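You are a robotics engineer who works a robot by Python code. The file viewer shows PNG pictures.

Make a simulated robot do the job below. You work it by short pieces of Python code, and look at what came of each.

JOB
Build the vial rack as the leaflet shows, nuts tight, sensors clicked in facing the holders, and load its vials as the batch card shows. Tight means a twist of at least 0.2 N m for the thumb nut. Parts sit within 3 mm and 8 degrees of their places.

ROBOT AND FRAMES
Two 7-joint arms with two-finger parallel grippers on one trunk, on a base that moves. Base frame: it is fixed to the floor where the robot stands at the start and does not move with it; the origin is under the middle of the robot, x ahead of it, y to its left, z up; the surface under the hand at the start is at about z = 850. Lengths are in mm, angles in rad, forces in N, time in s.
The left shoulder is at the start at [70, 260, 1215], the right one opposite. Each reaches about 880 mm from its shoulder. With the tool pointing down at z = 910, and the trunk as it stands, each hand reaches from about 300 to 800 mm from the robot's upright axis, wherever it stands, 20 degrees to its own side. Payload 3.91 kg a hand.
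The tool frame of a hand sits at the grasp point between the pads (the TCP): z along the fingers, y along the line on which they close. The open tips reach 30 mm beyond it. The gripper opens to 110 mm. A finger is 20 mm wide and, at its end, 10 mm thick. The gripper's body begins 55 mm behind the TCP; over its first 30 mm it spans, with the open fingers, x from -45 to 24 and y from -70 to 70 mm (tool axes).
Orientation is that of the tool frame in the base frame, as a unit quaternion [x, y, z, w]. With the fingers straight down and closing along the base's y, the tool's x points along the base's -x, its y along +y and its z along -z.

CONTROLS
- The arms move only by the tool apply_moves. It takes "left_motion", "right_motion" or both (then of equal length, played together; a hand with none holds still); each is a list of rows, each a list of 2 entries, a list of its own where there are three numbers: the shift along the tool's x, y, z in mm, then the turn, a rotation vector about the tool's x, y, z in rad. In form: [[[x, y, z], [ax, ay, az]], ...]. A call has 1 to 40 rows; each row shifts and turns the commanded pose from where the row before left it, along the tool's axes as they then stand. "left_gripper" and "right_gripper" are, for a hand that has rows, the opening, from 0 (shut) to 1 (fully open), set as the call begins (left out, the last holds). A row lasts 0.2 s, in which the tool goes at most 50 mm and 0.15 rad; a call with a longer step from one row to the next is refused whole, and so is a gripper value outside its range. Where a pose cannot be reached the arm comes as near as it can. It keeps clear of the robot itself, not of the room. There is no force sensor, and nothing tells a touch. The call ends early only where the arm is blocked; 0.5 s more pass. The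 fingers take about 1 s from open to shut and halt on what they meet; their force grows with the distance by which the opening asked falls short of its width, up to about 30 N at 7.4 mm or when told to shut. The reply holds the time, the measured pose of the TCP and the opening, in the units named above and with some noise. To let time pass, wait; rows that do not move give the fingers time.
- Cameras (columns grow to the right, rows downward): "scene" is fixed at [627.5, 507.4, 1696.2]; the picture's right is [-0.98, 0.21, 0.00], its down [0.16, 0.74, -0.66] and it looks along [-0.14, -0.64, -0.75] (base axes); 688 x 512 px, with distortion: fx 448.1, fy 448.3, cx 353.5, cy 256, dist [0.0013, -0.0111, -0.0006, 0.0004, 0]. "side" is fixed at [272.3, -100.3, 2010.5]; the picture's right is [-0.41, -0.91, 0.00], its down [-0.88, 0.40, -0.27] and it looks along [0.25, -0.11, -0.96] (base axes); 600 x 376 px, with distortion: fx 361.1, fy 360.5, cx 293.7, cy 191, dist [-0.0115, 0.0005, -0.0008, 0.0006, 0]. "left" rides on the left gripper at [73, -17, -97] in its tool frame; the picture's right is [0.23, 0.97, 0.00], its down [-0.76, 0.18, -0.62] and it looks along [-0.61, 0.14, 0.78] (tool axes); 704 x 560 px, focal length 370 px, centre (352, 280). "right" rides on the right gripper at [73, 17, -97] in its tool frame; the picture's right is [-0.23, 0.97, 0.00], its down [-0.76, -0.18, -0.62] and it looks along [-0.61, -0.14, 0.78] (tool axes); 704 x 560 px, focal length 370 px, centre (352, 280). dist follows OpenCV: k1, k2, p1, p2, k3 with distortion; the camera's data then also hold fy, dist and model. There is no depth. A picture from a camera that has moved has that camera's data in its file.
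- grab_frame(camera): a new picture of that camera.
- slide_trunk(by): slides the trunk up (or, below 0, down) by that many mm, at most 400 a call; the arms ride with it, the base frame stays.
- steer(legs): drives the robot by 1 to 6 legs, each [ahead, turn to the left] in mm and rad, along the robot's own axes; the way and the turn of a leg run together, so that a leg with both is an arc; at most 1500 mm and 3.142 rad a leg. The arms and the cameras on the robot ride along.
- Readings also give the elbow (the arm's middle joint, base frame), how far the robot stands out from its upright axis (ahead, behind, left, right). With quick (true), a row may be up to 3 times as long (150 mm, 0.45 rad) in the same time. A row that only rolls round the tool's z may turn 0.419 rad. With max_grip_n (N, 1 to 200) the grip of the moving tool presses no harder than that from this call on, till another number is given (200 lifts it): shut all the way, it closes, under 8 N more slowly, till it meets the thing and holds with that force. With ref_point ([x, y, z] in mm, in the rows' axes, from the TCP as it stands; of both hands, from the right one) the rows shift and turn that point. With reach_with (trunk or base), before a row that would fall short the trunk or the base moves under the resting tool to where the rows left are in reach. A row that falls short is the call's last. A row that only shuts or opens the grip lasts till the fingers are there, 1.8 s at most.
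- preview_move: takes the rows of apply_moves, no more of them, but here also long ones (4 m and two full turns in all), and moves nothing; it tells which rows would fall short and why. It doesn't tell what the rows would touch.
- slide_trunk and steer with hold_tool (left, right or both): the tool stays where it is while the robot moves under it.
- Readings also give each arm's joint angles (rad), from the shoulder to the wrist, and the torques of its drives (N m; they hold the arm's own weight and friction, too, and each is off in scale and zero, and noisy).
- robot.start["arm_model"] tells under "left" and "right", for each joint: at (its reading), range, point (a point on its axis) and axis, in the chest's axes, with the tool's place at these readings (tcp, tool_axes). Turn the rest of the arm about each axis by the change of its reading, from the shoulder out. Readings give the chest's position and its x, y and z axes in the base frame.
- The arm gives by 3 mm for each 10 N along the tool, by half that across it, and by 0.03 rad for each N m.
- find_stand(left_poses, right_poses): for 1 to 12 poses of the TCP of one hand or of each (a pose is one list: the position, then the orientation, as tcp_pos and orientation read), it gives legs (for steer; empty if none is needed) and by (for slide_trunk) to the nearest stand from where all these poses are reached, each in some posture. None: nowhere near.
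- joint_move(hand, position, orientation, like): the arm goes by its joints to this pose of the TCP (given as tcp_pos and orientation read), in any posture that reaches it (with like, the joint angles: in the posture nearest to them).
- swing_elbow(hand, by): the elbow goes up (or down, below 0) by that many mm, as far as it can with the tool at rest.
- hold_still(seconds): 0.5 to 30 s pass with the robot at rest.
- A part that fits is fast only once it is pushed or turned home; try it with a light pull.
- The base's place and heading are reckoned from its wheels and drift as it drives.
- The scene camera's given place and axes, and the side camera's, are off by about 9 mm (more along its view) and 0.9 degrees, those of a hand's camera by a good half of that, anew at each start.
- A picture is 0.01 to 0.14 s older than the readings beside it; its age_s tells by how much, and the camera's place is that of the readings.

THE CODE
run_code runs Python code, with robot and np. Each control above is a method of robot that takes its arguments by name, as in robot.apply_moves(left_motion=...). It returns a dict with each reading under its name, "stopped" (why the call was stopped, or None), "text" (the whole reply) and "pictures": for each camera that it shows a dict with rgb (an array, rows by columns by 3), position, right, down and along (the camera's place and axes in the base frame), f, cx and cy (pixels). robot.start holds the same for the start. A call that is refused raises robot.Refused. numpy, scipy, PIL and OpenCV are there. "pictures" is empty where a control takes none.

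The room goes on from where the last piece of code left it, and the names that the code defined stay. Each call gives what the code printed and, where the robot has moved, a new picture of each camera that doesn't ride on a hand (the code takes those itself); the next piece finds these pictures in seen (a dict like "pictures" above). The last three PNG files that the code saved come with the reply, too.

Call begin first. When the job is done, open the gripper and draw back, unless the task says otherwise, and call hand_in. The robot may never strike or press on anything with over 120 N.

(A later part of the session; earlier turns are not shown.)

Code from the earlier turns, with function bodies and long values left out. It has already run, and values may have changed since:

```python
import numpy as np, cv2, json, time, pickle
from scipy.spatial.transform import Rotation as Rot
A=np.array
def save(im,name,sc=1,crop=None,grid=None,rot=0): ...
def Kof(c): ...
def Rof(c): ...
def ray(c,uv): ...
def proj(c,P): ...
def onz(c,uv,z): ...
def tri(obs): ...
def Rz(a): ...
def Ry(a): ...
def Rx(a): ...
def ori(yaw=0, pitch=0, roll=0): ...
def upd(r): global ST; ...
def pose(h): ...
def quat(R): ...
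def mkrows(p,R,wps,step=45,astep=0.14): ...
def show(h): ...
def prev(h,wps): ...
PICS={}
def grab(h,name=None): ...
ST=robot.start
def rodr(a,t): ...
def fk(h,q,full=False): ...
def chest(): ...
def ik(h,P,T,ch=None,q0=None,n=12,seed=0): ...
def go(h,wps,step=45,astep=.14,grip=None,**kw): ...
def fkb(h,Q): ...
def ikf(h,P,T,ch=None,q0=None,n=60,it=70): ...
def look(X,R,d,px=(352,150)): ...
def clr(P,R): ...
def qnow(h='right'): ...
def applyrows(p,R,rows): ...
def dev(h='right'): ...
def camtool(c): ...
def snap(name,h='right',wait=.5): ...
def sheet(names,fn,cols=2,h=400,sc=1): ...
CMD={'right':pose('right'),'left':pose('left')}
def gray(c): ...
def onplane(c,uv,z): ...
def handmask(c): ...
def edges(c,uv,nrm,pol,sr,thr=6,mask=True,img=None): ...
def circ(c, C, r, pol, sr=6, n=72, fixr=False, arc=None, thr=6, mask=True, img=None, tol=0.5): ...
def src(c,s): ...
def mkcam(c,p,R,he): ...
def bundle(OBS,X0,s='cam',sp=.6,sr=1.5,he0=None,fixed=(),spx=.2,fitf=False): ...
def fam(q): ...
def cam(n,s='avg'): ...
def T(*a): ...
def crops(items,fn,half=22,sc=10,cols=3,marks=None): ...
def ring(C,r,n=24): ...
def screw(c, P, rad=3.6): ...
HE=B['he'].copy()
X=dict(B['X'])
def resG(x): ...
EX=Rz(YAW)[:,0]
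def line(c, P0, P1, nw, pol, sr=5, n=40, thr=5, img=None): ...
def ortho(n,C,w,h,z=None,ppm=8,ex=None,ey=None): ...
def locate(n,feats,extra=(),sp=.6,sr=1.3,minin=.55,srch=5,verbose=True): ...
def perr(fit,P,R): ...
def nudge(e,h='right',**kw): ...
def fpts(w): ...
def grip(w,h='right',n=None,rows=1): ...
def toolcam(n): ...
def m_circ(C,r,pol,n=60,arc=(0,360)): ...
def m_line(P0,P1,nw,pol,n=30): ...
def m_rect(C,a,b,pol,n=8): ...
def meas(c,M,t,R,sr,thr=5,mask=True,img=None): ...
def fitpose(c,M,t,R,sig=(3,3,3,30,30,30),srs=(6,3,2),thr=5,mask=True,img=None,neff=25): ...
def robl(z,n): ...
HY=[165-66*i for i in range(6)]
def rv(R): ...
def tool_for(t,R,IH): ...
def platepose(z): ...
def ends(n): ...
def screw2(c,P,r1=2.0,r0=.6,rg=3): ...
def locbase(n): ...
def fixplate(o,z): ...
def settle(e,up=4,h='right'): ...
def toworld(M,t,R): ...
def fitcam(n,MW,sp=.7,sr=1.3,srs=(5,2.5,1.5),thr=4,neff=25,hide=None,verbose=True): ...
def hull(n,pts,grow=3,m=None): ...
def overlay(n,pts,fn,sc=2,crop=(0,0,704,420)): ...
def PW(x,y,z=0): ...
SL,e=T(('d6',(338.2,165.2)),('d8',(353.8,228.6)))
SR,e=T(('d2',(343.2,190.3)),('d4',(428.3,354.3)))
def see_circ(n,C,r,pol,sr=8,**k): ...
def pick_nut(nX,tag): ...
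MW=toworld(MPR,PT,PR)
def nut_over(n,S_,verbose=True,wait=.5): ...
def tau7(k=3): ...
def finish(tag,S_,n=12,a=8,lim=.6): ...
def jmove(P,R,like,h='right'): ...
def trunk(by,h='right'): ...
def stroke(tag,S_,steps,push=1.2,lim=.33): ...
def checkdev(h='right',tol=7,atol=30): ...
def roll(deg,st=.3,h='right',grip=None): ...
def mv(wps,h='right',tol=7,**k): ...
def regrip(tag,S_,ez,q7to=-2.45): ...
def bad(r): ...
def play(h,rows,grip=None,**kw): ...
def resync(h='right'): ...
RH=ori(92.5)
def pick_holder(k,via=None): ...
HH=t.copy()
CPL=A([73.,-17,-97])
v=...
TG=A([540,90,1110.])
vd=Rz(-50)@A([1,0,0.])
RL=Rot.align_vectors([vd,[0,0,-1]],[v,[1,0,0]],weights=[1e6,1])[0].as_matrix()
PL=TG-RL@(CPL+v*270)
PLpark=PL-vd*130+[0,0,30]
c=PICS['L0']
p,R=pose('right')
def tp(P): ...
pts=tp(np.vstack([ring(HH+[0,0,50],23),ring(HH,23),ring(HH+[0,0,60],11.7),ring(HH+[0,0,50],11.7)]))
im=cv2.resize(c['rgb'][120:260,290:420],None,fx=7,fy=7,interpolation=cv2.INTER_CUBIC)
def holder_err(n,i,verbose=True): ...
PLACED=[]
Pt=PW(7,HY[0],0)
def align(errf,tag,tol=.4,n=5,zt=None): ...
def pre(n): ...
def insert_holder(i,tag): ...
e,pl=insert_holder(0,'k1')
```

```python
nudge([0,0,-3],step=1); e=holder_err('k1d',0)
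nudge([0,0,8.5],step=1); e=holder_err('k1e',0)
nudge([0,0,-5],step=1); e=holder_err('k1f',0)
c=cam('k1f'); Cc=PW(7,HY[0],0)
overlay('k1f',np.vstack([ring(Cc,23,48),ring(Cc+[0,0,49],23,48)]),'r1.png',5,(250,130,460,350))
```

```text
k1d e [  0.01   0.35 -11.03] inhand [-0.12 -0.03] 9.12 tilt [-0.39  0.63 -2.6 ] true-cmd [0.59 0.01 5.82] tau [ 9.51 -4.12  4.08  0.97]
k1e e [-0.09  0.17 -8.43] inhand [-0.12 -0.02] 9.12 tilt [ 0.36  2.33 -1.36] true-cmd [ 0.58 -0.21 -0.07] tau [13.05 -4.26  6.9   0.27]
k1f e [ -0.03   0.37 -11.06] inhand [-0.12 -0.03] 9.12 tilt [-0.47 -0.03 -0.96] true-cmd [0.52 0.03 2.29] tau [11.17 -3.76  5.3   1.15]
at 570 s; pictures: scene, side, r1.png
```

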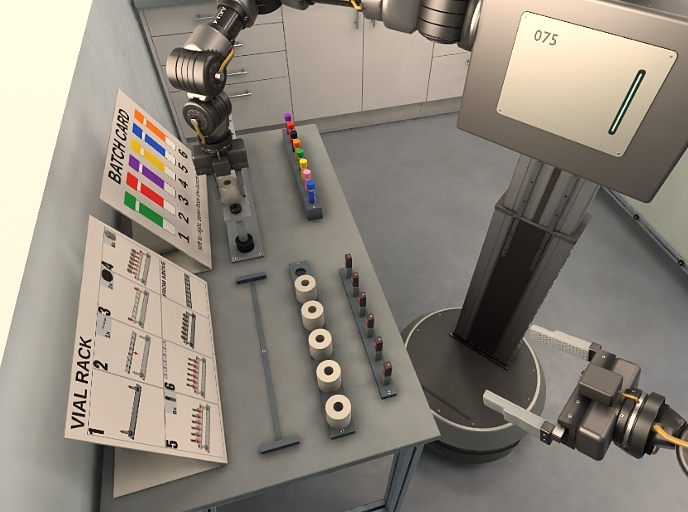

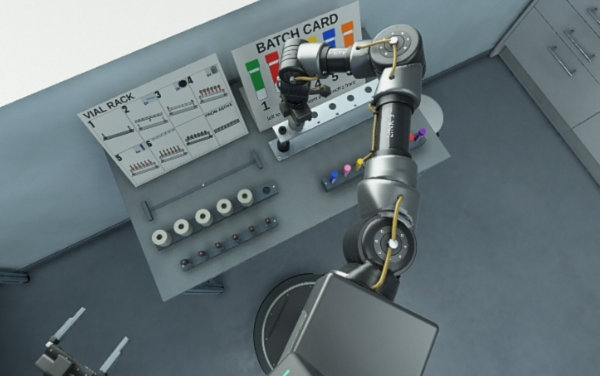

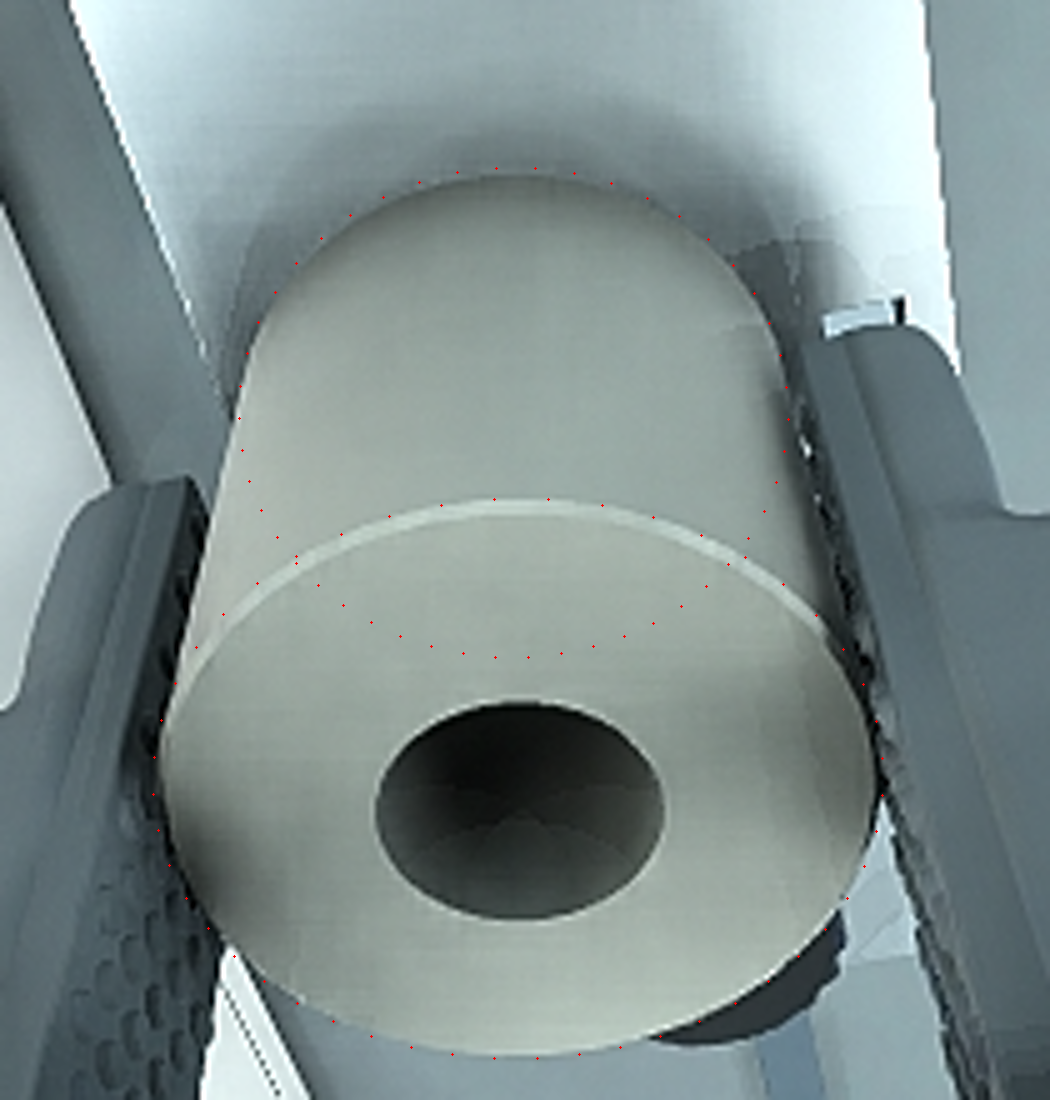

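```python
def release_holder(i,pl):
    nudge([0,0,max(pl-.8,0)]); grip(68); n='k%dz'%(i+1); snap(n); PLACED.append(i)
    p,R=CMD['right']; mv([(p+[0,0,50],R)],step=15)
def do_holder(k,i):
    global HH
    p,R=CMD['right']; C=X[k]
    via=[([p[0]-85,p[1],1065],RH),([645,-230,1050],RH),([C[0]+10,C[1]-20,1030],RH)]
    HH=pick_holder(k,via)
    nudge([0,0,14],step=3.5); nudge([0,0,20],step=10); snap(k+'e'); o=circ(toolcam(k+'e'),HH,9,1); print('lifted',o[0],o[1],ST['right_gripper_width'])
    assert np.hypot(*(o[0]-HH)[:2])<.5
    Pt=PW(7,HY[i],0); p,R=CMD['right']
    mv([([p[0],p[1],1020],RH),([640,-230,1055],RH),([Pt[0]-90,Pt[1]-4,1058],RH),([Pt[0],Pt[1],1052],RH)],check=True)
    mv([([Pt[0],Pt[1],1035],RH)],step=10); show('right')
    e,pl=insert_holder(i,'k%d'%(i+1)); print('result',e,pl)
    if e[2]>-9.5: raise RuntimeError('not seated')
    release_holder(i,pl)
release_holder(0,2.3)
do_holder('H5',1); sheet(['k1z','k2z'],'r1.png')
```

```text
H5 hover [-0.23  0.71 43.48] 9.095175910226907 1.0 [-0.73  0.03 -0.7  -0.06  2.83 -1.21] [ 1.49  0.77 -2.1   1.91 -1.02 -0.24  1.72]
down [ 0.54 -0.36 -6.  ] 9.147497824547221 1.0 [-0.21  0.83  0.6  -1.44  1.38 -1.21]
w 45.3 [ 0.49 -0.1  -6.01] 9.173834807703226 [-0.51  0.73  0.6  -0.06  2.83 -1.21] [19.49  1.32  5.41  2.11  0.17 -0.18  0.13]
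lifted [ 0.49 -0.12 -6.01] 9.169796560152218 45.3
right t 585.9 [ 740.1 -395.1 1034.5] yaw/pitch/roll [92.43  0.    0.16] w 45.3 q [ 1.67  1.49 -2.02  1.61 -1.22 -0.    0.75]
k2b0 e [ 0.47 -0.89  2.71] inhand [ 0.5 -0.1] 9.17 tilt [ 0.56  1.54 -1.53] true-cmd [ 0.43 -0.42 -0.04] tau [10.18 -3.03  6.87  0.22]
k2b1 e [-0.2  -0.79  1.71] inhand [ 0.5 -0.1] 9.17 tilt [ 0.33  2.3  -0.93] true-cmd [ 0.22 -1.11 -0.33] tau [10.63 -2.22  6.87  0.22]
k2b2 e [0.34 0.16 2.21] inhand [ 0.5 -0.1] 9.17 tilt [-1.01  1.28 -0.98] true-cmd [ 0.53 -0.8  -0.12] tau [10.71 -2.52  6.96  0.3 ]
k2c0 e [-0.07  0.37  0.4 ] inhand [ 0.5 -0.1] 9.17 tilt [-0.66  2.7  -1.99] true-cmd [ 0.19 -0.61  0.07] tau [11.15 -2.05  6.97  0.22]
k2c1 e [ 0.35  1.25 -1.17] inhand [ 0.5 -0.1] 9.17 tilt [ 0.13  1.3  -0.97] true-cmd [0.53 0.23 0.5 ] tau [11.03 -2.08  6.93  0.19]
k2c2 e [-0.12  1.   -3.57] inhand [ 0.5 -0.1] 9.17 tilt [-0.83  1.62 -1.26] true-cmd [0.09 0.04 0.1 ] tau [10.87 -2.7   6.98  0.31]
k2c3 e [ 0.45  0.72 -6.31] inhand [ 0.5 -0.1] 9.17 tilt [ 0.67  1.69 -1.44] true-cmd [ 0.66 -0.32  0.36] tau [10.86 -1.81  6.96  0.32]
k2c4 e [ 0.5   0.72 -9.53] inhand [ 0.5 -0.1] 9.17 tilt [-0.11  2.87 -1.51] true-cmd [ 0.77 -0.28  0.14] tau [11.17 -2.26  7.02  0.07]
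k2c5 e [  0.5    0.68 -11.48] inhand [ 0.5 -0.1] 9.17 tilt [-0.83  3.31 -1.48] true-cmd [ 0.8  -0.29  0.19] tau [11.09 -1.63  6.91 -0.06]
k2c6 e [  0.51   0.67 -11.52] inhand [ 0.5 -0.1] 9.17 tilt [-1.26  1.95 -1.68] true-cmd [ 0.74 -0.27  2.15] tau [ 9.9  -1.83  6.03  0.09]
result [  0.51   0.67 -11.52] 2.266571338464132
at 600 s; pictures: scene, side, r1.png
```

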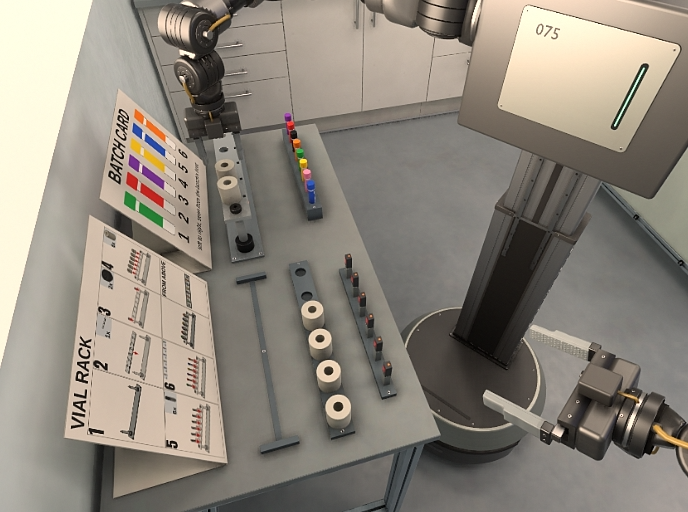

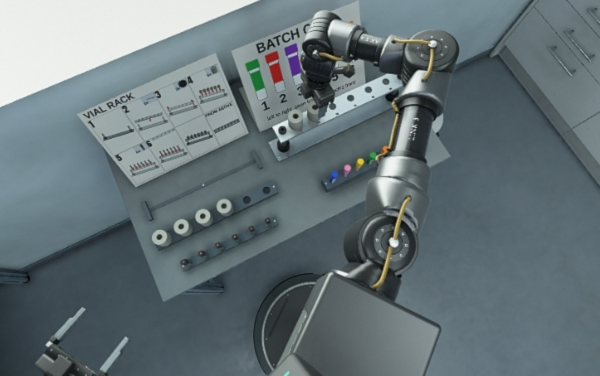

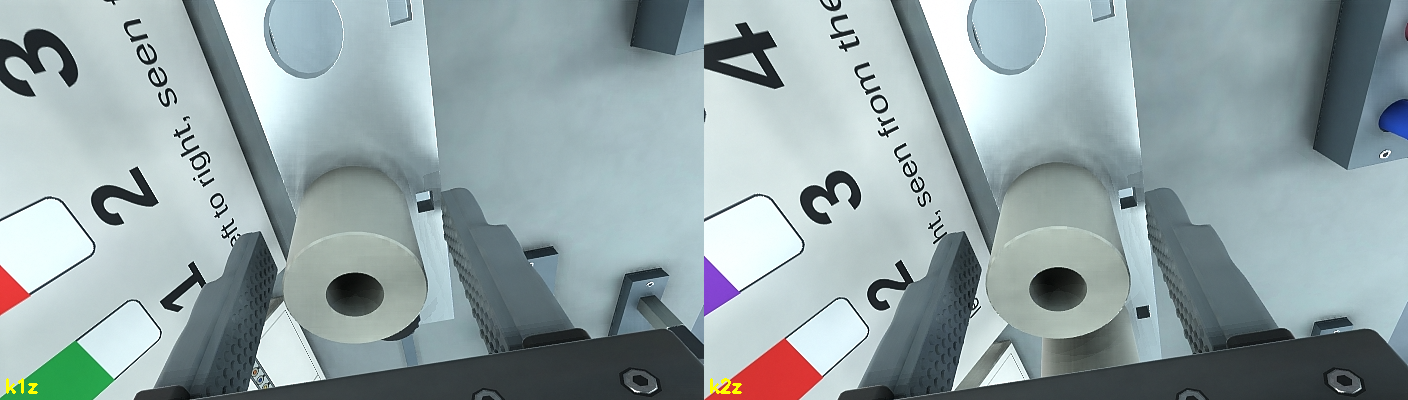

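```python
do_holder('H4',2); do_holder('H3',3); sheet(['k3z','k4z'],'r1.png')
```

```text
H4 hover [-0.59  0.75 43.26] 9.106778330925907 1.0 [ 0.94 -1.47 -0.8  -0.06  2.83 -4.03] [ 1.4   0.61 -1.96  1.73 -1.11 -0.21  1.74]
down [ 0.39 -0.11 -5.83] 9.159981584552355 0.9861111111111112 [ 0.12  0.77  1.   -0.06  2.83 -4.03]
w 45.4 [ 0.37 -0.11 -5.94] 9.163870038949659 [ 0.42  0.87  0.9  -1.44  1.38 -4.03] [22.04  0.83  5.89  1.52  0.21 -0.25  0.12]
lifted [ 0.39 -0.11 -5.94] 9.157002340104597 45.4
right t 614.0 [ 743.  -460.3 1034.8] yaw/pitch/roll [92.27  0.    0.16] w 45.4 q [ 1.47  1.58 -1.84  1.48 -1.2   0.03  0.56]
k3b0 e [0.35 0.28 2.8 ] inhand [ 0.39 -0.1 ] 9.16 tilt [ 0.21  1.67 -2.39] true-cmd [0.33 0.66 0.11] tau [8.96 2.2  6.83 0.06]
k3b1 e [0.6  0.18 2.24] inhand [ 0.39 -0.1 ] 9.16 tilt [ 0.19  1.65 -2.41] true-cmd [0.89 0.81 0.35] tau [ 8.53  1.58  6.74 -0.04]
k3b2 e [ 0.58 -0.14  1.4 ] inhand [ 0.39 -0.1 ] 9.16 tilt [ 0.39  1.91 -2.52] true-cmd [ 1.42  0.64 -0.24] tau [ 9.07  2.18  6.87 -0.13]
k3b3 e [-0.64 -0.16  1.35] inhand [ 0.39 -0.1 ] 9.16 tilt [ 0.29  1.74 -2.62] true-cmd [ 0.71  0.5  -0.89] tau [ 8.39  1.79  6.83 -0.07]
k3b4 e [-0.2  -0.82  3.96] inhand [ 0.39 -0.1 ] 9.16 tilt [-0.22  2.02 -2.35] true-cmd [ 0.59 -0.28  1.07] tau [8.82 1.62 6.75 0.09]
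k3c0 e [-0.37  0.79 -0.75] inhand [ 0.38 -0.1 ] 9.16 tilt [-0.5   1.85 -2.39] true-cmd [0.23 0.61 0.32] tau [ 8.67  2.34  6.72 -0.02]
k3c1 e [-1.63  0.85 -2.53] inhand [ 0.39 -0.1 ] 9.16 tilt [-0.76  0.94 -2.73] true-cmd [-1.08  0.68  0.54] tau [8.2  2.62 6.71 0.03]
k3c2 e [-0.2   0.78 -5.97] inhand [ 0.38 -0.09] 9.16 tilt [ 0.12  2.35 -1.56] true-cmd [0.44 0.57 0.1 ] tau [ 8.78  2.91  6.67 -0.16]
k3c3 e [ 0.07  0.65 -8.93] inhand [ 0.38 -0.1 ] 9.16 tilt [-0.3   1.34 -3.63] true-cmd [0.64 0.46 0.14] tau [9.13 2.89 6.73 0.07]
k3c4 e [ -0.66   0.74 -11.38] inhand [ 0.39 -0.1 ] 9.16 tilt [-0.01  0.98 -3.13] true-cmd [-0.1   0.53 -0.31] tau [ 8.84  3.01  6.43 -0.09]
k3c5 e [ -0.6    0.64 -11.63] inhand [ 0.39 -0.1 ] 9.16 tilt [-0.04  0.88 -3.13] true-cmd [-0.05  0.43  1.44] tau [8.28 2.32 5.78 0.2 ]
k3c6 e [ -0.58   0.68 -11.64] inhand [ 0.38 -0.1 ] 9.16 tilt [-0.13  0.82 -3.12] true-cmd [-0.04  0.47  3.43] tau [7.2  1.63 4.98 0.65]
k3c7 e [ -0.56   0.68 -11.64] inhand [ 0.38 -0.1 ] 9.16 tilt [-0.14  0.69 -3.14] true-cmd [-0.03  0.47  5.43] tau [5.86 0.79 3.84 1.12]
result [ -0.56   0.68 -11.64] 2.3976537409482717
H3 hover [ 0.82  1.22 43.61] 9.06373785450806 1.0 [ 0.79  0.57 -0.2  -0.06  2.83 -4.03] [ 1.39  0.43 -1.92  1.52 -1.14 -0.14  1.74]
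down [-0.09 -0.72 -6.34] 9.106268028350168 1.0 [ 0.77  0.54 -0.2  -1.44  1.38 -4.03]
w 45.4 [-0.04 -0.02 -6.12] 9.106954576044398 [ 0.27 -0.26  0.1  -0.06  2.83 -4.03] [23.74 -0.14  6.13  1.25  0.22 -0.23  0.11]
lifted [-0.05 -0.02 -6.12] 9.122239000277865 45.4
right t 646.1 [ 746.4 -527.  1035.1] yaw/pitch/roll [92.43  0.    0.16] w 45.4 q [ 1.4   1.62 -1.81  1.32 -1.18  0.11  0.36]
k4b0 e [0.33 0.21 2.84] inhand [-0.05  0.  ] 9.11 tilt [-0.46  2.59 -2.21] true-cmd [ 0.47  0.18 -0.05] tau [ 6.62  3.47  6.32 -0.58]
k4c0 e [0.36 0.12 1.37] inhand [-0.06  0.  ] 9.11 tilt [-0.59  2.59 -2.23] true-cmd [0.51 0.1  0.48] tau [ 7.17  4.09  6.32 -0.52]
k4c1 e [ 0.23  0.12 -1.18] inhand [-0.06  0.  ] 9.11 tilt [-0.61  1.94 -2.34] true-cmd [ 0.34  0.09 -0.06] tau [ 6.99  3.92  6.34 -0.48]
k4c2 e [ 0.64  0.05 -2.79] inhand [-0.06  0.  ] 9.11 tilt [ 0.05  2.17 -2.23] true-cmd [ 0.76 -0.01  0.32] tau [ 7.05  4.51  6.27 -0.52]
k4c3 e [ 0.47 -0.28 -5.56] inhand [-0.05  0.  ] 9.12 tilt [-1.46  3.33 -2.61] true-cmd [ 0.66 -0.25  0.56] tau [ 7.56  3.58  6.66 -0.62]
k4c4 e [ 0.39  0.12 -8.8 ] inhand [-0.05  0.  ] 9.12 tilt [ 0.06  3.79 -2.38] true-cmd [0.6  0.06 0.31] tau [ 7.85  4.11  6.56 -0.82]
k4c5 e [  0.39   0.01 -10.75] inhand [-0.06  0.01] 9.12 tilt [-0.24  2.29 -1.97] true-cmd [ 0.53 -0.03  0.36] tau [ 7.34  4.22  6.42 -0.53]
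k4c6 e [  0.39   0.01 -10.87] inhand [-0.06  0.  ] 9.11 tilt [-0.16  1.69 -2.14] true-cmd [ 0.48 -0.04  2.24] tau [ 6.65  3.75  5.6  -0.42]
result [  0.39   0.01 -10.87] 2.2884643730163816
at 658 s; pictures: scene, side, r1.png
```

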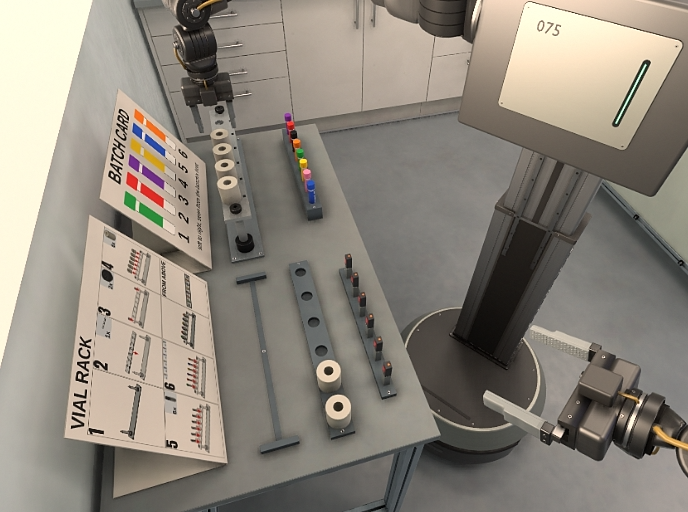

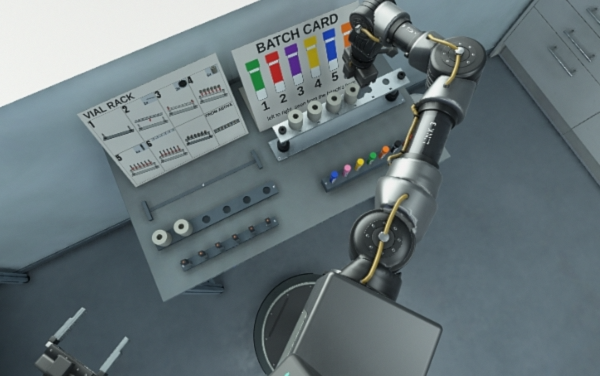

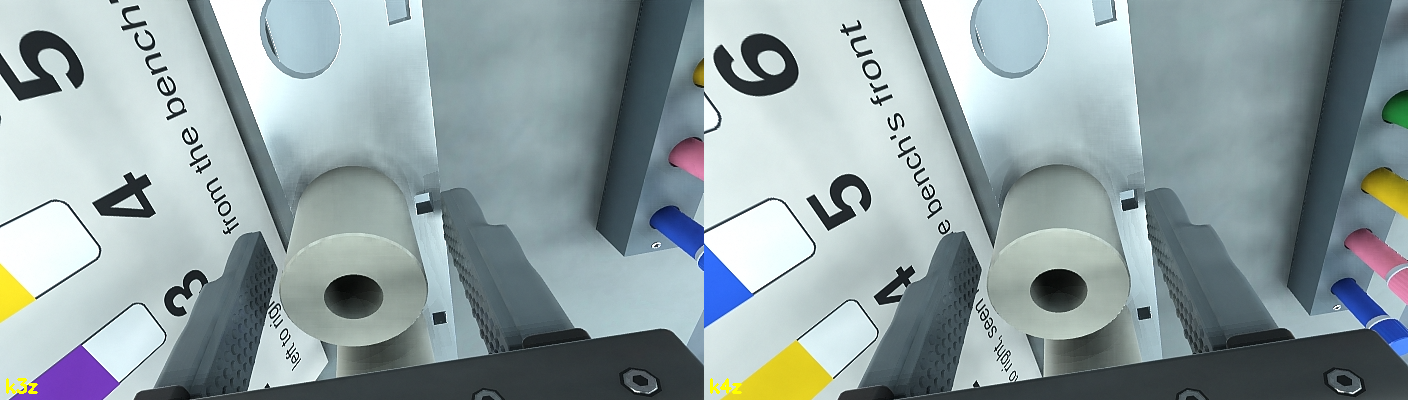

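```python
def pre(n): return (PICS[n]['fit'][0]-PICS[n]['cmd'][0])[2]
def insert_holder(i,tag):
    f=lambda n:holder_err(n,i)
    e=align(f,tag+'b',tol=.65,zt=2,n=3); p0=np.mean([pre(k) for k in PICS if k.startswith(tag+'b')])
    for j in range(12):
        st=2 if e[2]>-2.5 or e[2]<-7 else 3
        nudge([0,0,-st],step=1); n='%sc%d'%(tag,j); e=f(n)
        if pre(n)-p0>1.6: break
    return e,pre(n)-p0
do_holder('H2',4); do_holder('H1',5); sheet(['k5z','k6z'],'r1.png')
```

```text
H2 hover [-0.3   0.73 45.69] 9.158770164936623 1.0 [ 0.59  0.94  2.5   1.38  1.44 -1.21] [ 1.4   0.23 -1.93  1.26 -1.15 -0.04  1.69]
down [ 1.28  0.56 -6.27] 9.109475906063143 1.0 [ 1.74  1.47  0.4   1.38  1.44 -1.21]
down [ 0.53  0.34 -6.47] 9.095731937152506 1.0 [ 1.26  2.28 -0.4   1.38  1.44 -1.21]
w 45.6 [ 0.67  0.04 -6.09] 9.100042547013905 [ 1.26  1.98  0.   -1.44  1.38 -1.21] [25.13 -0.67  5.28  0.4   0.16 -0.27  0.13]
lifted [ 0.66  0.03 -6.09] 9.095732782483966 45.6
right t 676.2 [ 748.4 -593.9 1035.8] yaw/pitch/roll [92.43  0.08  0.08] w 45.6 q [ 1.29  1.63 -1.77  1.09 -1.16  0.22  0.15]
k5b0 e [-0.26 -1.11  3.27] inhand [0.69 0.05] 9.09 tilt [-0.35  3.21 -1.73] true-cmd [-0.06 -0.4   0.4 ] tau [ 6.32  6.6   5.57 -1.34]
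k5b1 e [0.35 0.09 1.6 ] inhand [0.69 0.06] 9.08 tilt [ 0.19  3.21 -1.79] true-cmd [ 0.32 -0.23 -0.01] tau [ 6.07  7.15  5.65 -1.35]
k5c0 e [ 0.58 -0.07  0.23] inhand [0.69 0.05] 9.08 tilt [-0.17  3.67 -2.18] true-cmd [ 0.57 -0.37  0.63] tau [ 6.23  7.13  5.34 -1.3 ]
k5c1 e [ 0.05 -0.23 -2.48] inhand [0.69 0.05] 9.09 tilt [-0.45  3.78 -1.75] true-cmd [ 0.05 -0.52 -0.08] tau [ 6.61  7.43  5.37 -1.39]
k5c2 e [ 0.34 -0.39 -4.09] inhand [0.69 0.05] 9.08 tilt [-1.96  3.91 -1.97] true-cmd [ 0.35 -0.59  0.31] tau [ 6.38  6.95  5.36 -1.45]
k5c3 e [ 0.25 -0.36 -7.43] inhand [0.69 0.05] 9.09 tilt [-1.44  4.85 -1.42] true-cmd [ 0.31 -0.59 -0.03] tau [ 6.11  7.3   5.36 -1.43]
k5c4 e [ 0.35 -0.54 -8.93] inhand [0.69 0.05] 9.09 tilt [-1.31  3.3  -2.05] true-cmd [ 0.33 -0.77  0.46] tau [ 6.28  7.18  5.38 -1.45]
k5c5 e [  0.36  -0.65 -10.77] inhand [0.69 0.06] 9.09 tilt [-0.97  2.02 -1.84] true-cmd [ 0.26 -0.9   0.63] tau [ 6.36  7.13  5.29 -1.24]
k5c6 e [  0.35  -0.63 -10.83] inhand [0.69 0.05] 9.08 tilt [-0.85  1.62 -1.96] true-cmd [ 0.23 -0.89  2.57] tau [ 5.52  6.05  4.23 -0.87]
result [  0.35  -0.63 -10.83] 2.372885080395008
H1 hover [ 1.49  2.34 43.38] 9.04704161533815 1.0 [ 1.03  1.96  0.2  -1.44  1.38 -1.21] [ 1.41 -0.01 -2.01  0.87 -1.13  0.15  1.59]
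down [-1.01 -0.49 -6.61] 9.115226407300195 1.0 [ 2.31  0.75  0.6  -1.44  1.38 -1.21]
down [-1.06 -0.44 -6.45] 9.121140790481052 1.0 [ 2.03 -0.12  0.8  -1.44  1.38 -1.21]
w 45.5 [-0.57  0.06 -6.79] 9.092194152272386 [-0.07  1.48 -0.3  -1.44  1.38 -1.21] [26.02 -1.9   3.69 -0.83  0.16 -0.24  0.11]
lifted [-0.56  0.04 -6.79] 9.091679273611312 45.5
right t 707.9 [ 750.5 -659.8 1034.5] yaw/pitch/roll [92.43 -0.08  0.24] w 45.5 q [ 1.15  1.56 -1.78  0.75 -1.1   0.44 -0.05]
k6b0 e [-1.82 -0.52  2.87] inhand [-0.49  0.07] 9.07 tilt [-0.59  2.46 -2.42] true-cmd [-1.6  -0.97 -0.71] tau [ 5.98 10.43  3.7  -2.68]
k6b1 e [ 0.73 -0.04  2.44] inhand [-0.49  0.06] 9.07 tilt [-1.58  2.98 -2.57] true-cmd [-0.66 -0.91 -0.27] tau [ 5.89 10.71  3.38 -2.48]
k6b2 e [0.14 0.16 1.87] inhand [-0.49  0.06] 9.07 tilt [-1.25  3.19 -2.65] true-cmd [-0.58 -0.76 -0.4 ] tau [ 5.75 10.99  3.59 -2.65]
k6c0 e [0.44 0.08 0.43] inhand [-0.49  0.06] 9.07 tilt [-0.92  2.11 -3.33] true-cmd [-0.34 -0.86  0.16] tau [ 5.91 11.21  3.55 -2.7 ]
k6c1 e [ 0.26 -0.19 -2.34] inhand [-0.49  0.07] 9.07 tilt [-1.26  1.91 -1.91] true-cmd [-0.54 -1.11 -0.61] tau [ 5.94 11.18  3.24 -2.98]
k6c2 e [ 0.32 -0.6  -4.04] inhand [-0.49  0.07] 9.07 tilt [-1.74  3.86 -1.99] true-cmd [-0.36 -1.49 -0.31] tau [ 6.51 11.16  3.36 -2.86]
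k6c3 e [ 0.33 -0.88 -6.23] inhand [-0.48  0.07] 9.07 tilt [-2.26  3.46 -2.16] true-cmd [-0.38 -1.75  0.5 ] tau [ 6.15 11.63  3.45 -2.88]
k6c4 e [ 0.34 -0.31 -9.79] inhand [-0.48  0.07] 9.07 tilt [-0.88  3.76 -2.12] true-cmd [-0.35 -1.24 -0.06] tau [ 6.44 12.07  3.38 -2.92]
k6c5 e [  0.31  -0.47 -10.48] inhand [-0.48  0.06] 9.07 tilt [-1.25  1.3  -2.07] true-cmd [-0.52 -1.39  1.25] tau [ 5.61 11.    2.76 -2.57]
result [  0.31  -0.47 -10.48] 1.716513438967013
at 721 s; pictures: scene, side, r1.png
```

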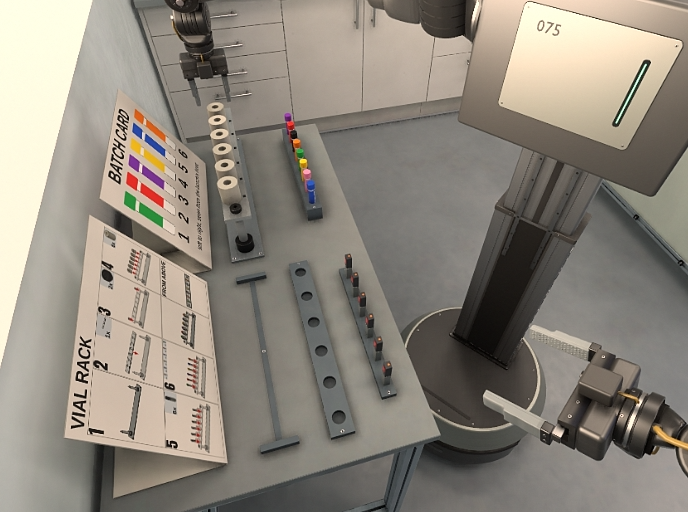

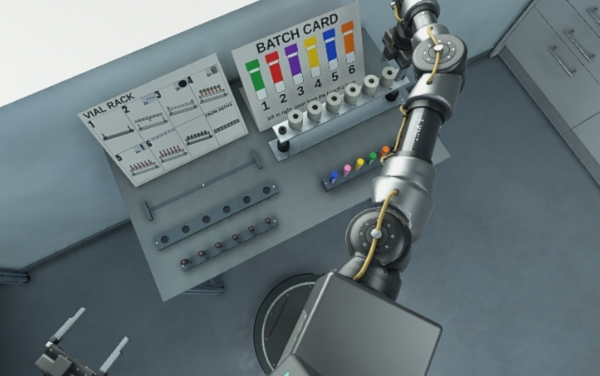

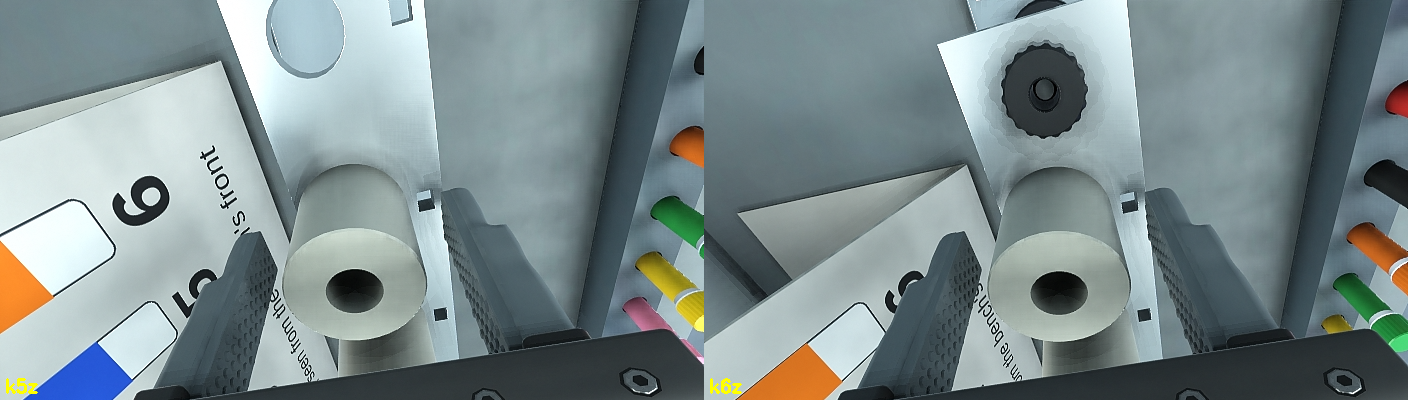

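```python
p,R=CMD['right']
mv([([p[0]-85,p[1],1065],RH),([645,-230,1050],RH),([560,-140,1010],RH)],check=True,grip=60/110)
views=[([498,-130,985],ori(92.5)),([520,-90,985],ori(135)),([505,-100,990],ori(182.5)),([497,-80,990],ori(272.5)),([490,60,990],ori(272.5)),([500,110,990],ori(182.5)),([490,110,985],ori(92.5)),([494,0,985],ori(92.5))]
for i,(P,R) in enumerate(views):
    mv([(P,R)],check=True); snap('s%d'%i); print(dev(),qnow())
sheet(['s%d'%i for i in range(8)],'r1.png')
```

```text
[ 1.1  -0.6   0.9  -1.44  1.38 -1.21] [ 1.4   0.77 -2.01  2.32 -1.23 -0.46  2.14]
[ 0.4  -0.4  -0.3   2.3   5.55  3.2 ] [ 1.42  0.71 -1.98  2.18 -1.2  -0.38  1.32]
[ 0.6  -1.6   0.7  -0.09  4.    0.36] [ 1.45  0.7  -2.01  2.26 -1.21 -0.4   0.58]
[ 1.   -0.3   0.1  -1.38 -1.44 -1.21] [ 1.45  0.63 -2.03  2.23 -1.2  -0.39 -0.95]
[-0.2   1.2   0.6  -1.38 -1.44 -4.03] [ 1.46  0.31 -1.94  1.85 -1.21 -0.21 -0.98]
[ 0.2  -1.   -0.3  -2.04  1.96  2.36] [ 1.46  0.22 -1.89  1.66 -1.24 -0.14  0.5 ]
[ 0.9  -1.    0.1  -1.44  1.38 -4.03] [ 1.44  0.21 -1.86  1.67 -1.26 -0.16  2.1 ]
[ 0.   -0.6  -0.6  -2.89  2.77 -6.86] [ 1.45  0.44 -1.98  2.02 -1.2  -0.29  2.19]
at 744 s; pictures: scene, side, r1.png
```

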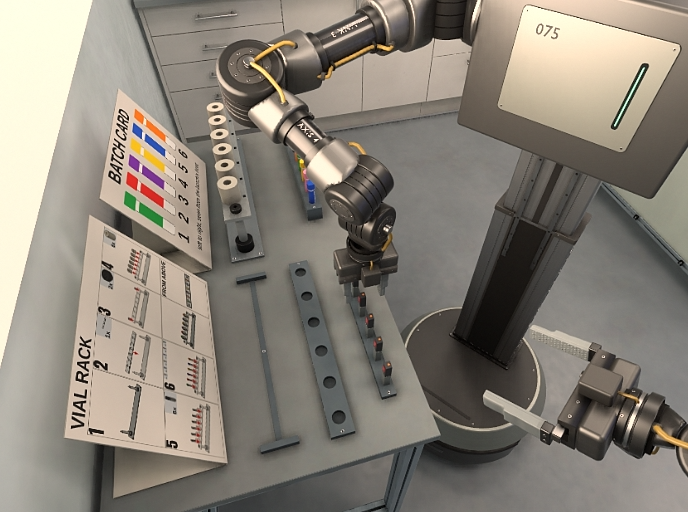

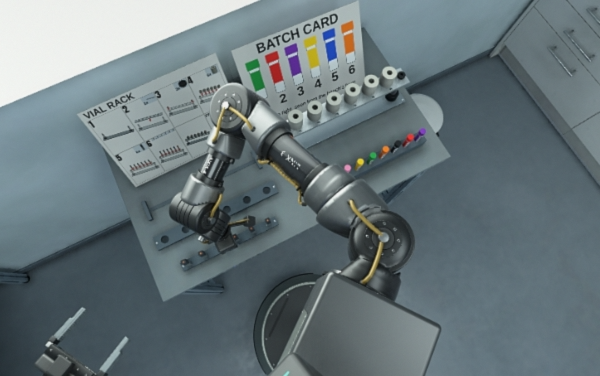

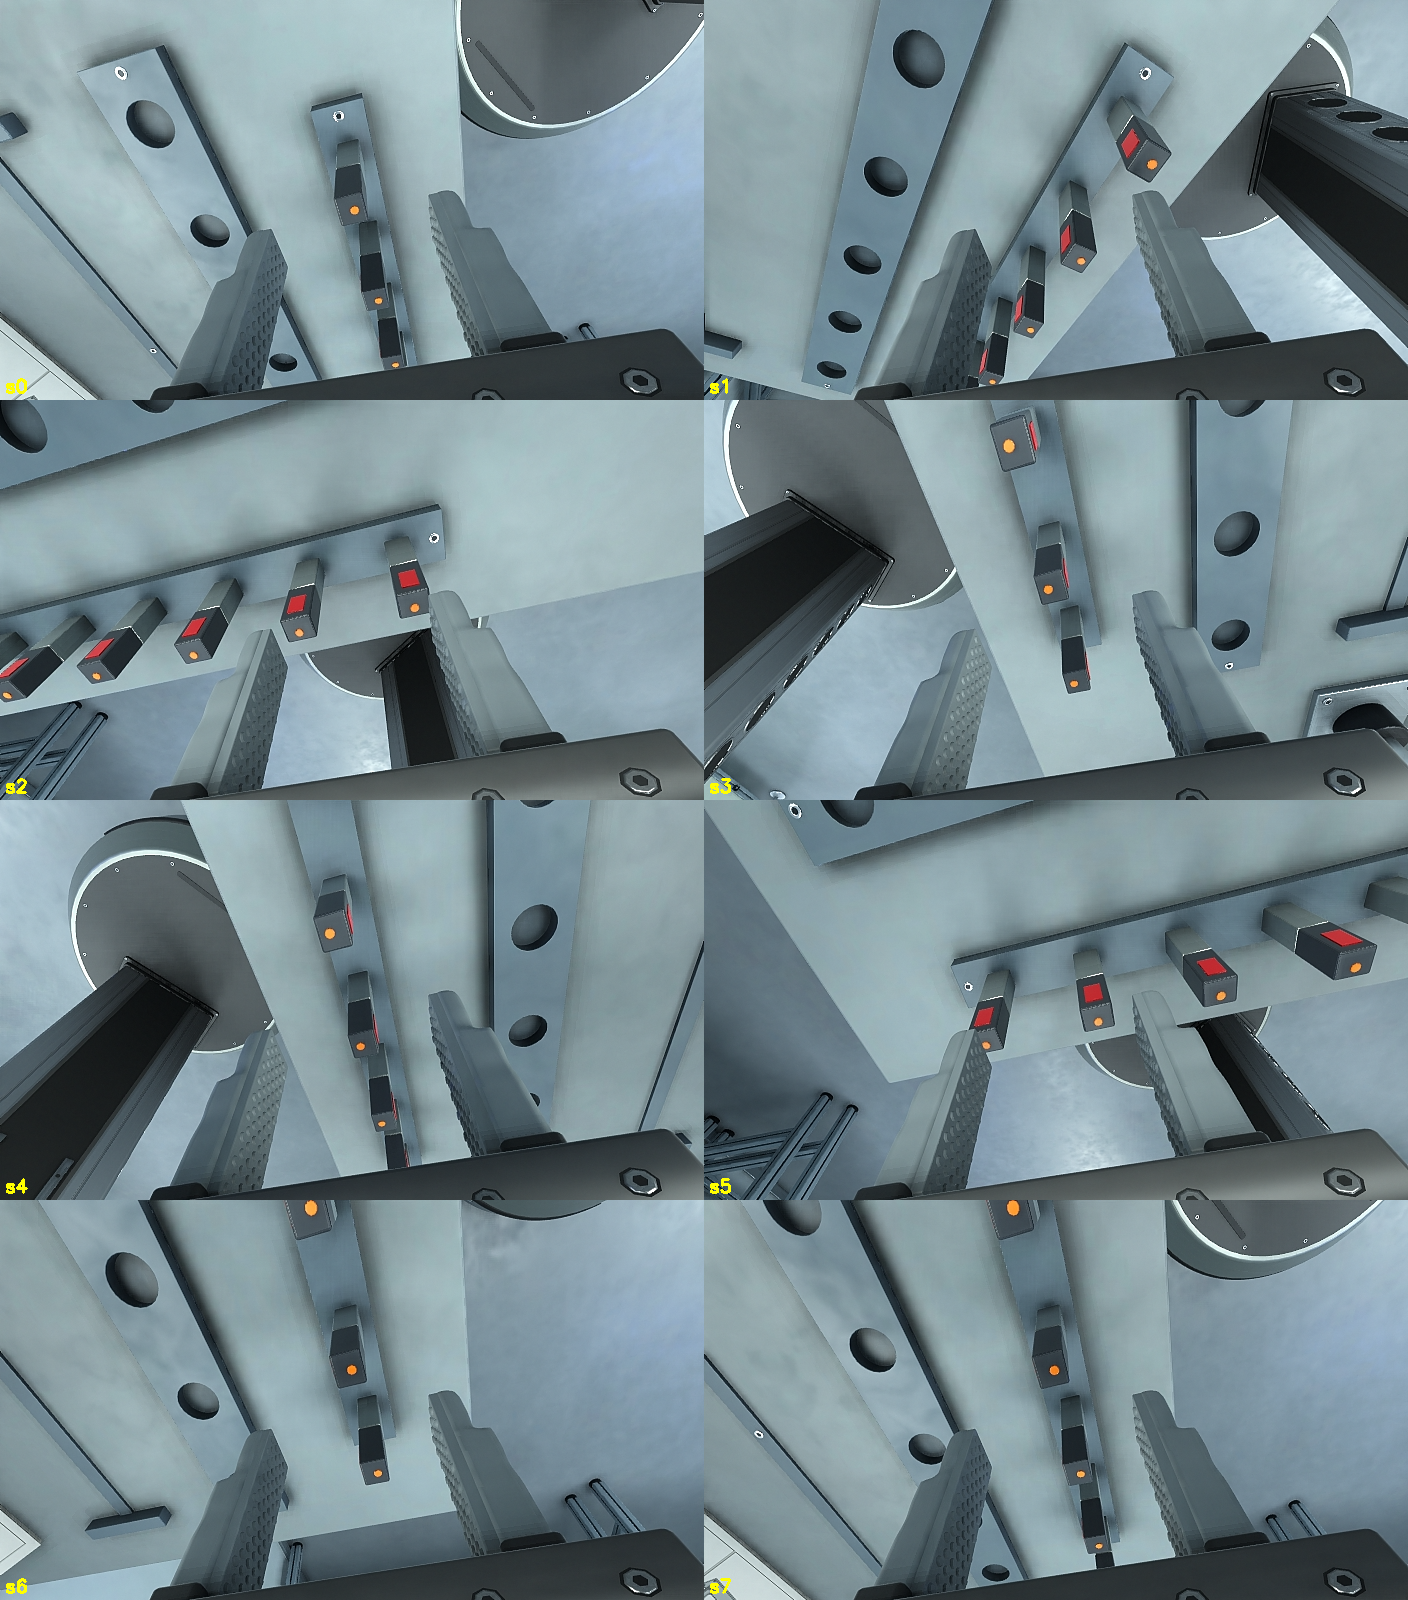

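```python
def blob(c,P,kind='led',rad=9):
    uv=proj(c,P)
    if (P-c['position'])@c['along']<40 or not(8<uv[0]<696 and 8<uv[1]<540): return None
    im=c['rgb'].astype(float); m=(im[...,0]-im[...,2]>70)&(im[...,1]-im[...,2]>35)
    n,lab,st,ce=cv2.connectedComponentsWithStats(m.astype(np.uint8))
    if n<2: return None
    d=np.linalg.norm(ce[1:]-uv,axis=1); j=d.argmin()+1
    if d[j-1]>rad or st[j,4]<8: return None
    mm=cv2.dilate((lab==j).astype(np.uint8),np.ones((5,5),np.uint8))>0; w=np.clip((im[...,0]-im[...,2]+8)[mm],0,None); w=np.minimum(w,np.percentile(w[w>70],40)); w[w<25]=0; yy,xx=np.nonzero(mm)
    if handmask(c)[int(ce[j,1]),int(ce[j,0])]==0: return None
    return A([(xx*w).sum(),(yy*w).sum()])/w.sum()
S1,S6=A([488.1,145,938.5]),A([500.3,-130,938.5]); XS={'L%d'%(i+1):S1+(S6-S1)*i/5 for i in range(6)}; XS.update({'K%d'%i:X['H%d'%i]-[0,0,49] for i in range(1,7)})
OS=[]
for i in range(8):
    n='s%d'%i; c=cam(n)
    for k,P in XS.items():
        if k[0]=='L':
            uv=blob(c,P)
            if uv is not None: OS.append((n,k,uv))
        else:
            o=circ(c,P,12.1,0,5,thr=3)
            if o and o[2]>.7: OS.append((n,k,o[4]))
cnt={}
for o in OS: cnt[o[1]]=cnt.get(o[1],0)+1
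print(cnt); OS=[o for o in OS if cnt[o[1]]>1]
BS=bundle(OS,XS,'avg',he0=HE,sp=.5); print(BS['rms'],BS['mx'])
for k,v_ in BS['X'].items(): print(k,v_)
for v_,c in BS['cams'].items(): PICS[v_]['fit']=c['tool']
XS=BS['X']
crops([('s0',(349,180)),('s1',(436,142)),('s2',(405,178)),('s3',(312,42)),('s5',(500,170)),('s5',(615,140))],'r1.png',half=56,sc=5,cols=3)
```

```text
{'L5': 4, 'L6': 4, 'K5': 3, 'K6': 1, 'L4': 4, 'K1': 1, 'K2': 2, 'K3': 3, 'K4': 2, 'L3': 3, 'L2': 3, 'L1': 1}
0.03859194109074684 0.12154162812066716
L1 [488.1 145.  938.5]
L2 [487.93  91.65 934.99]
L3 [490.37  36.72 934.82]
L4 [492.87 -18.3  934.85]
L5 [495.37 -73.31 934.71]
L6 [ 497.87 -128.42  934.64]
K1 [591.27 193.54 862.57]
K2 [594.69 122.11 861.75]
K3 [598.05  50.31 861.41]
K4 [601.24 -21.91 861.65]
K5 [604.6  -93.89 861.64]
K6 [ 607.65 -165.77  862.21]
at 744 s; pictures: r1.png
```

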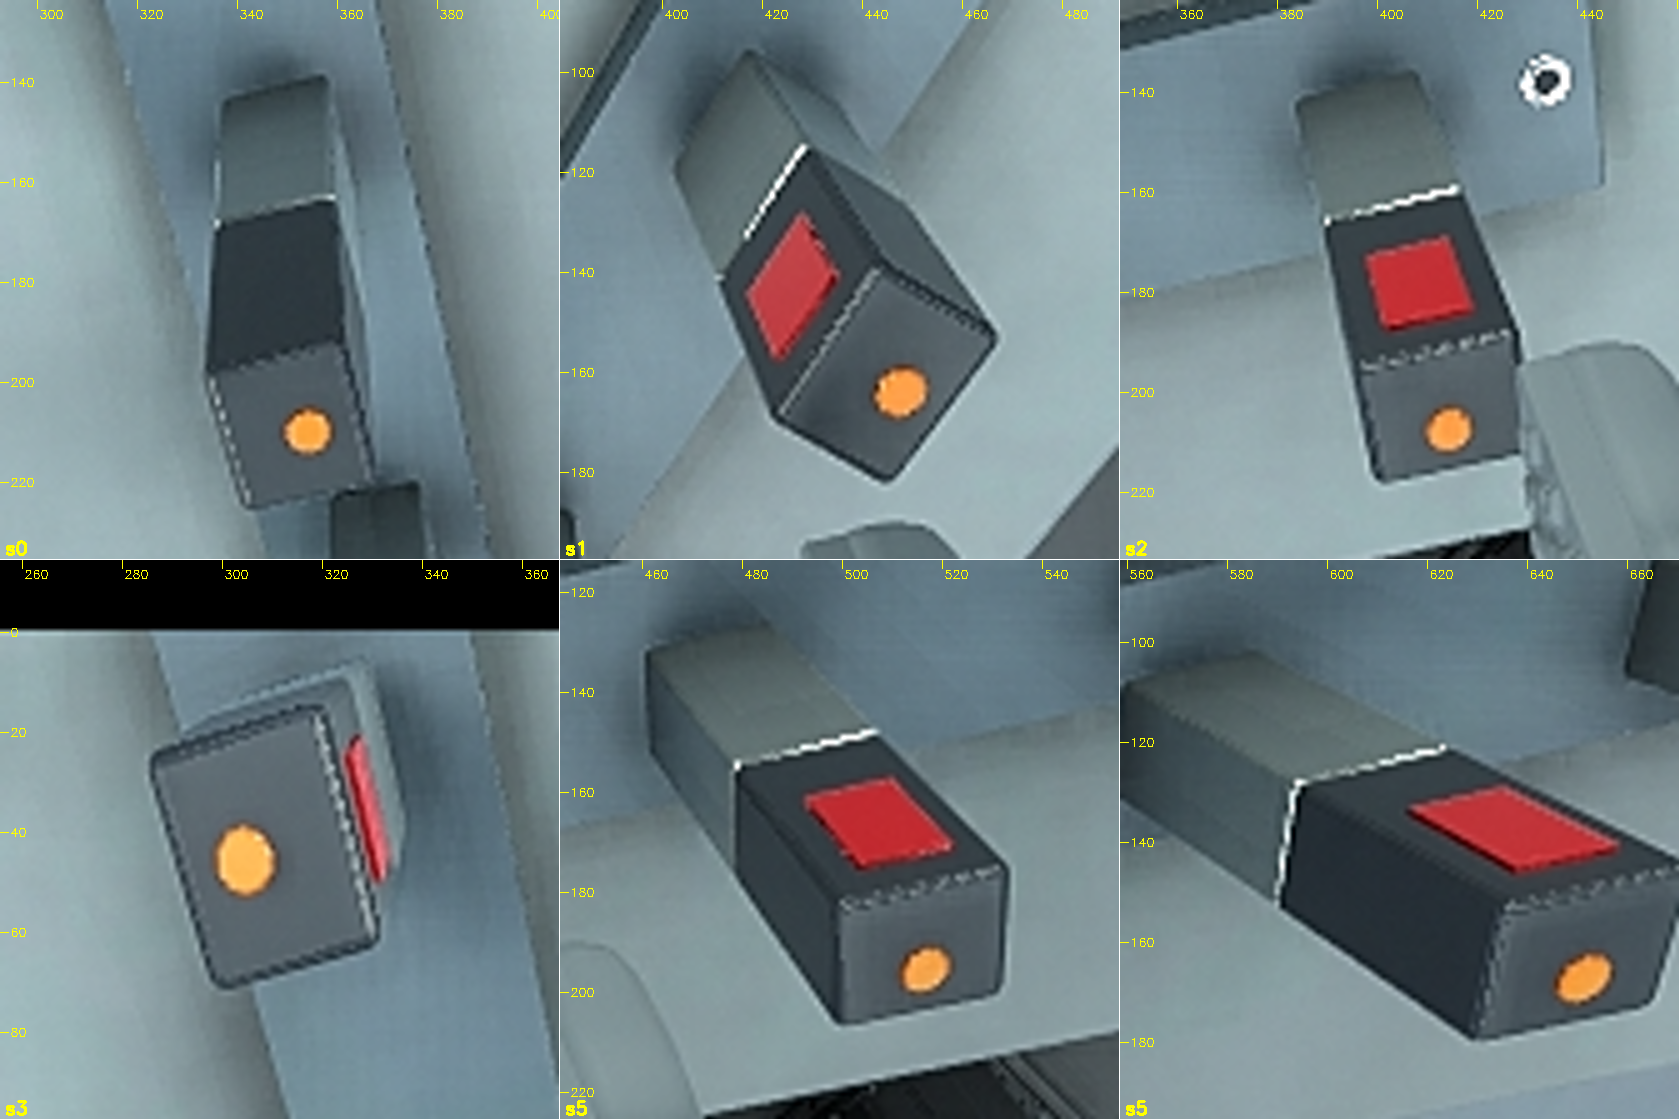

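```python
XS['L1']=2*XS['L2']-XS['L3']
L6=XS['L6']; Rb=Rz(2.6); c=cam('s1')
for uv in[(443.5,137.5),(467.3,153),(445,182.3),(421.7,168)]: print((onz(c,uv,934.0)-L6)@Rb)
c=cam('s3')
for uv in[(285,25),(319.5,13.5),(332,61.5),(299,72)]: print((onz(c,uv,934.0)-XS['L4'])@Rb)
def onface(c,uv,P0,nv):
    o,d=ray(c,uv); return o+d*((P0-o)@nv)/(d@nv)
for n,L_,uvs in[('s1',L6,[(417.5,95.5),(402.5,119),(429,114.5),(411.5,141),(428.5,128),(417,145),(423,157.5),(435,141)]),('s2',L6,[(383.5,141.5),(408,135.5),(389.5,166),(416.5,159.5),(397.7,173),(414,168.7),(402,187),(419,183),(396.5,194.5),(427.5,187)])]:
    c=cam(n)
    for uv in uvs: print(n,uv,(onface(c,uv,L_+Rb@[8,0,0],Rb[:,0])-L_)@Rb)
print(T(('s1',(417.5,95.5)),('s2',(408,135.5))), T(('s1',(402.5,119)),('s2',(383.5,141.5))))
P_,e=T(('s1',(441.5,73.5)),('s2',(433.8,137.8)),('s0',(338.5,116))); print('screw',P_,e)
```

```text
[ 7.83 -7.48 -0.64]
[-4.34 -7.26 -0.64]
[-4.26  7.   -0.64]
[ 8.04  6.68 -0.64]
[-4.66  7.18 -0.85]
[ 7.65  7.47 -0.85]
[ 7.97 -6.99 -0.85]
[-4.59 -7.36 -0.85]
s1 (417.5, 95.5) [  8.    -7.57 -69.36]
s1 (402.5, 119) [  8.     6.5  -70.62]
s1 (429, 114.5) [  8.    -7.46 -32.91]
s1 (411.5, 141) [  8.     6.41 -33.4 ]
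s1 (428.5, 128) [  8.    -4.13 -22.51]
s1 (417, 145) [  8.     4.51 -22.85]
s1 (423, 157.5) [ 8.    4.22 -6.66]
s1 (435, 141) [ 8.   -3.86 -5.96]
s2 (383.5, 141.5) [  8.     7.42 -71.7 ]
s2 (408, 135.5) [  8.   -7.3 -71.8]
s2 (389.5, 166) [  8.     7.13 -33.54]
s2 (416.5, 159.5) [  8.    -6.87 -33.82]
s2 (397.7, 173) [  8.     4.   -22.72]
s2 (414, 168.7) [  8.    -4.14 -23.38]
s2 (402, 187) [ 8.    3.7  -6.52]
s2 (419, 183) [ 8.   -4.12 -6.73]
s2 (396.5, 194.5) [ 8.    6.88 -0.37]
s2 (427.5, 187) [ 8.   -7.03 -0.99]
(array([ 505.51, -135.37,  861.59]), array([0.27, 0.27])) (array([ 504.24, -120.77,  859.06]), array([0.04, 0.04]))
screw [ 501.76 -150.29  863.06] [0.3  0.25 0.06]
at 744 s; pictures: none, as the robot has not moved
```

```python
RS=ori(2.5)
# sensor frame: x towards the window, y left, z up, origin middle of the top
def sensor_model():
    a,b=6.1,7.1; L=[]
    L+=[m_line([s*a,-5.5,0],[s*a,5.5,0],[s,0,0],0,14) for s in(1,)]+[m_line([-4.5,s*b,0],[4.5,s*b,0],[0,s,0],0,10) for s in(-1,1)]
    L+=[m_line([-a,s*b,-2],[-a,s*b,-70],[0,s,0],0,50) for s in(-1,)]
    L+=[m_line([-a,-5.5,-72],[-a,5.5,-72],[0,0,-1],0,14),m_line([-a,-5.5,-32.3],[-a,5.5,-32.3],[0,0,-1],1,14),m_circ([-1.8,0,.7],2.0,0,24)]
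    return np.vstack(L)
MS=sensor_model()
WIRE=np.vstack([m_line([x,y,0],[x,y,-72],[0,0,1],0,19)[:,:3] for x in(-6,6) for y in(-7,7)]+[m_line([x,-7,z],[x,7,z],[0,0,1],0,5)[:,:3] for x in(-6,6) for z in(0,-32,-72)])
def stop_(k): return XS[k]+Rb@[1.8,0,-.8]
def hover_sensor(k,via):
    C=stop_(k); P=C-4*EX
    mv(via+[([P[0],P[1],1000],RS),([P[0],P[1],972],RS)],check=True,grip=34/110); n=k+'a'; snap(n); c=cam(n); p,R=c['tool']
    W=onz(c,blob(c,XS[k]),XS[k][2]); d=W-4*EX+1.8*EX-p; print(k,'hover off',d[:2],dev(),qnow()); return d
d=hover_sensor('L6',[([520,-60,1010],ori(200)),([505,-110,1005],ori(300))])
overlay('L6a',WIRE@Rb.T+stop_('L6'),'r1.png',4,(220,90,480,320))
```

```text
L6 hover off [0.26 0.84] [ 0.43 -0.38 -1.   -2.   -0.04  0.36] [ 1.46  0.71 -2.19  2.29 -1.07 -0.5  -2.6 ]
at 752 s; pictures: scene, side, r1.png
```

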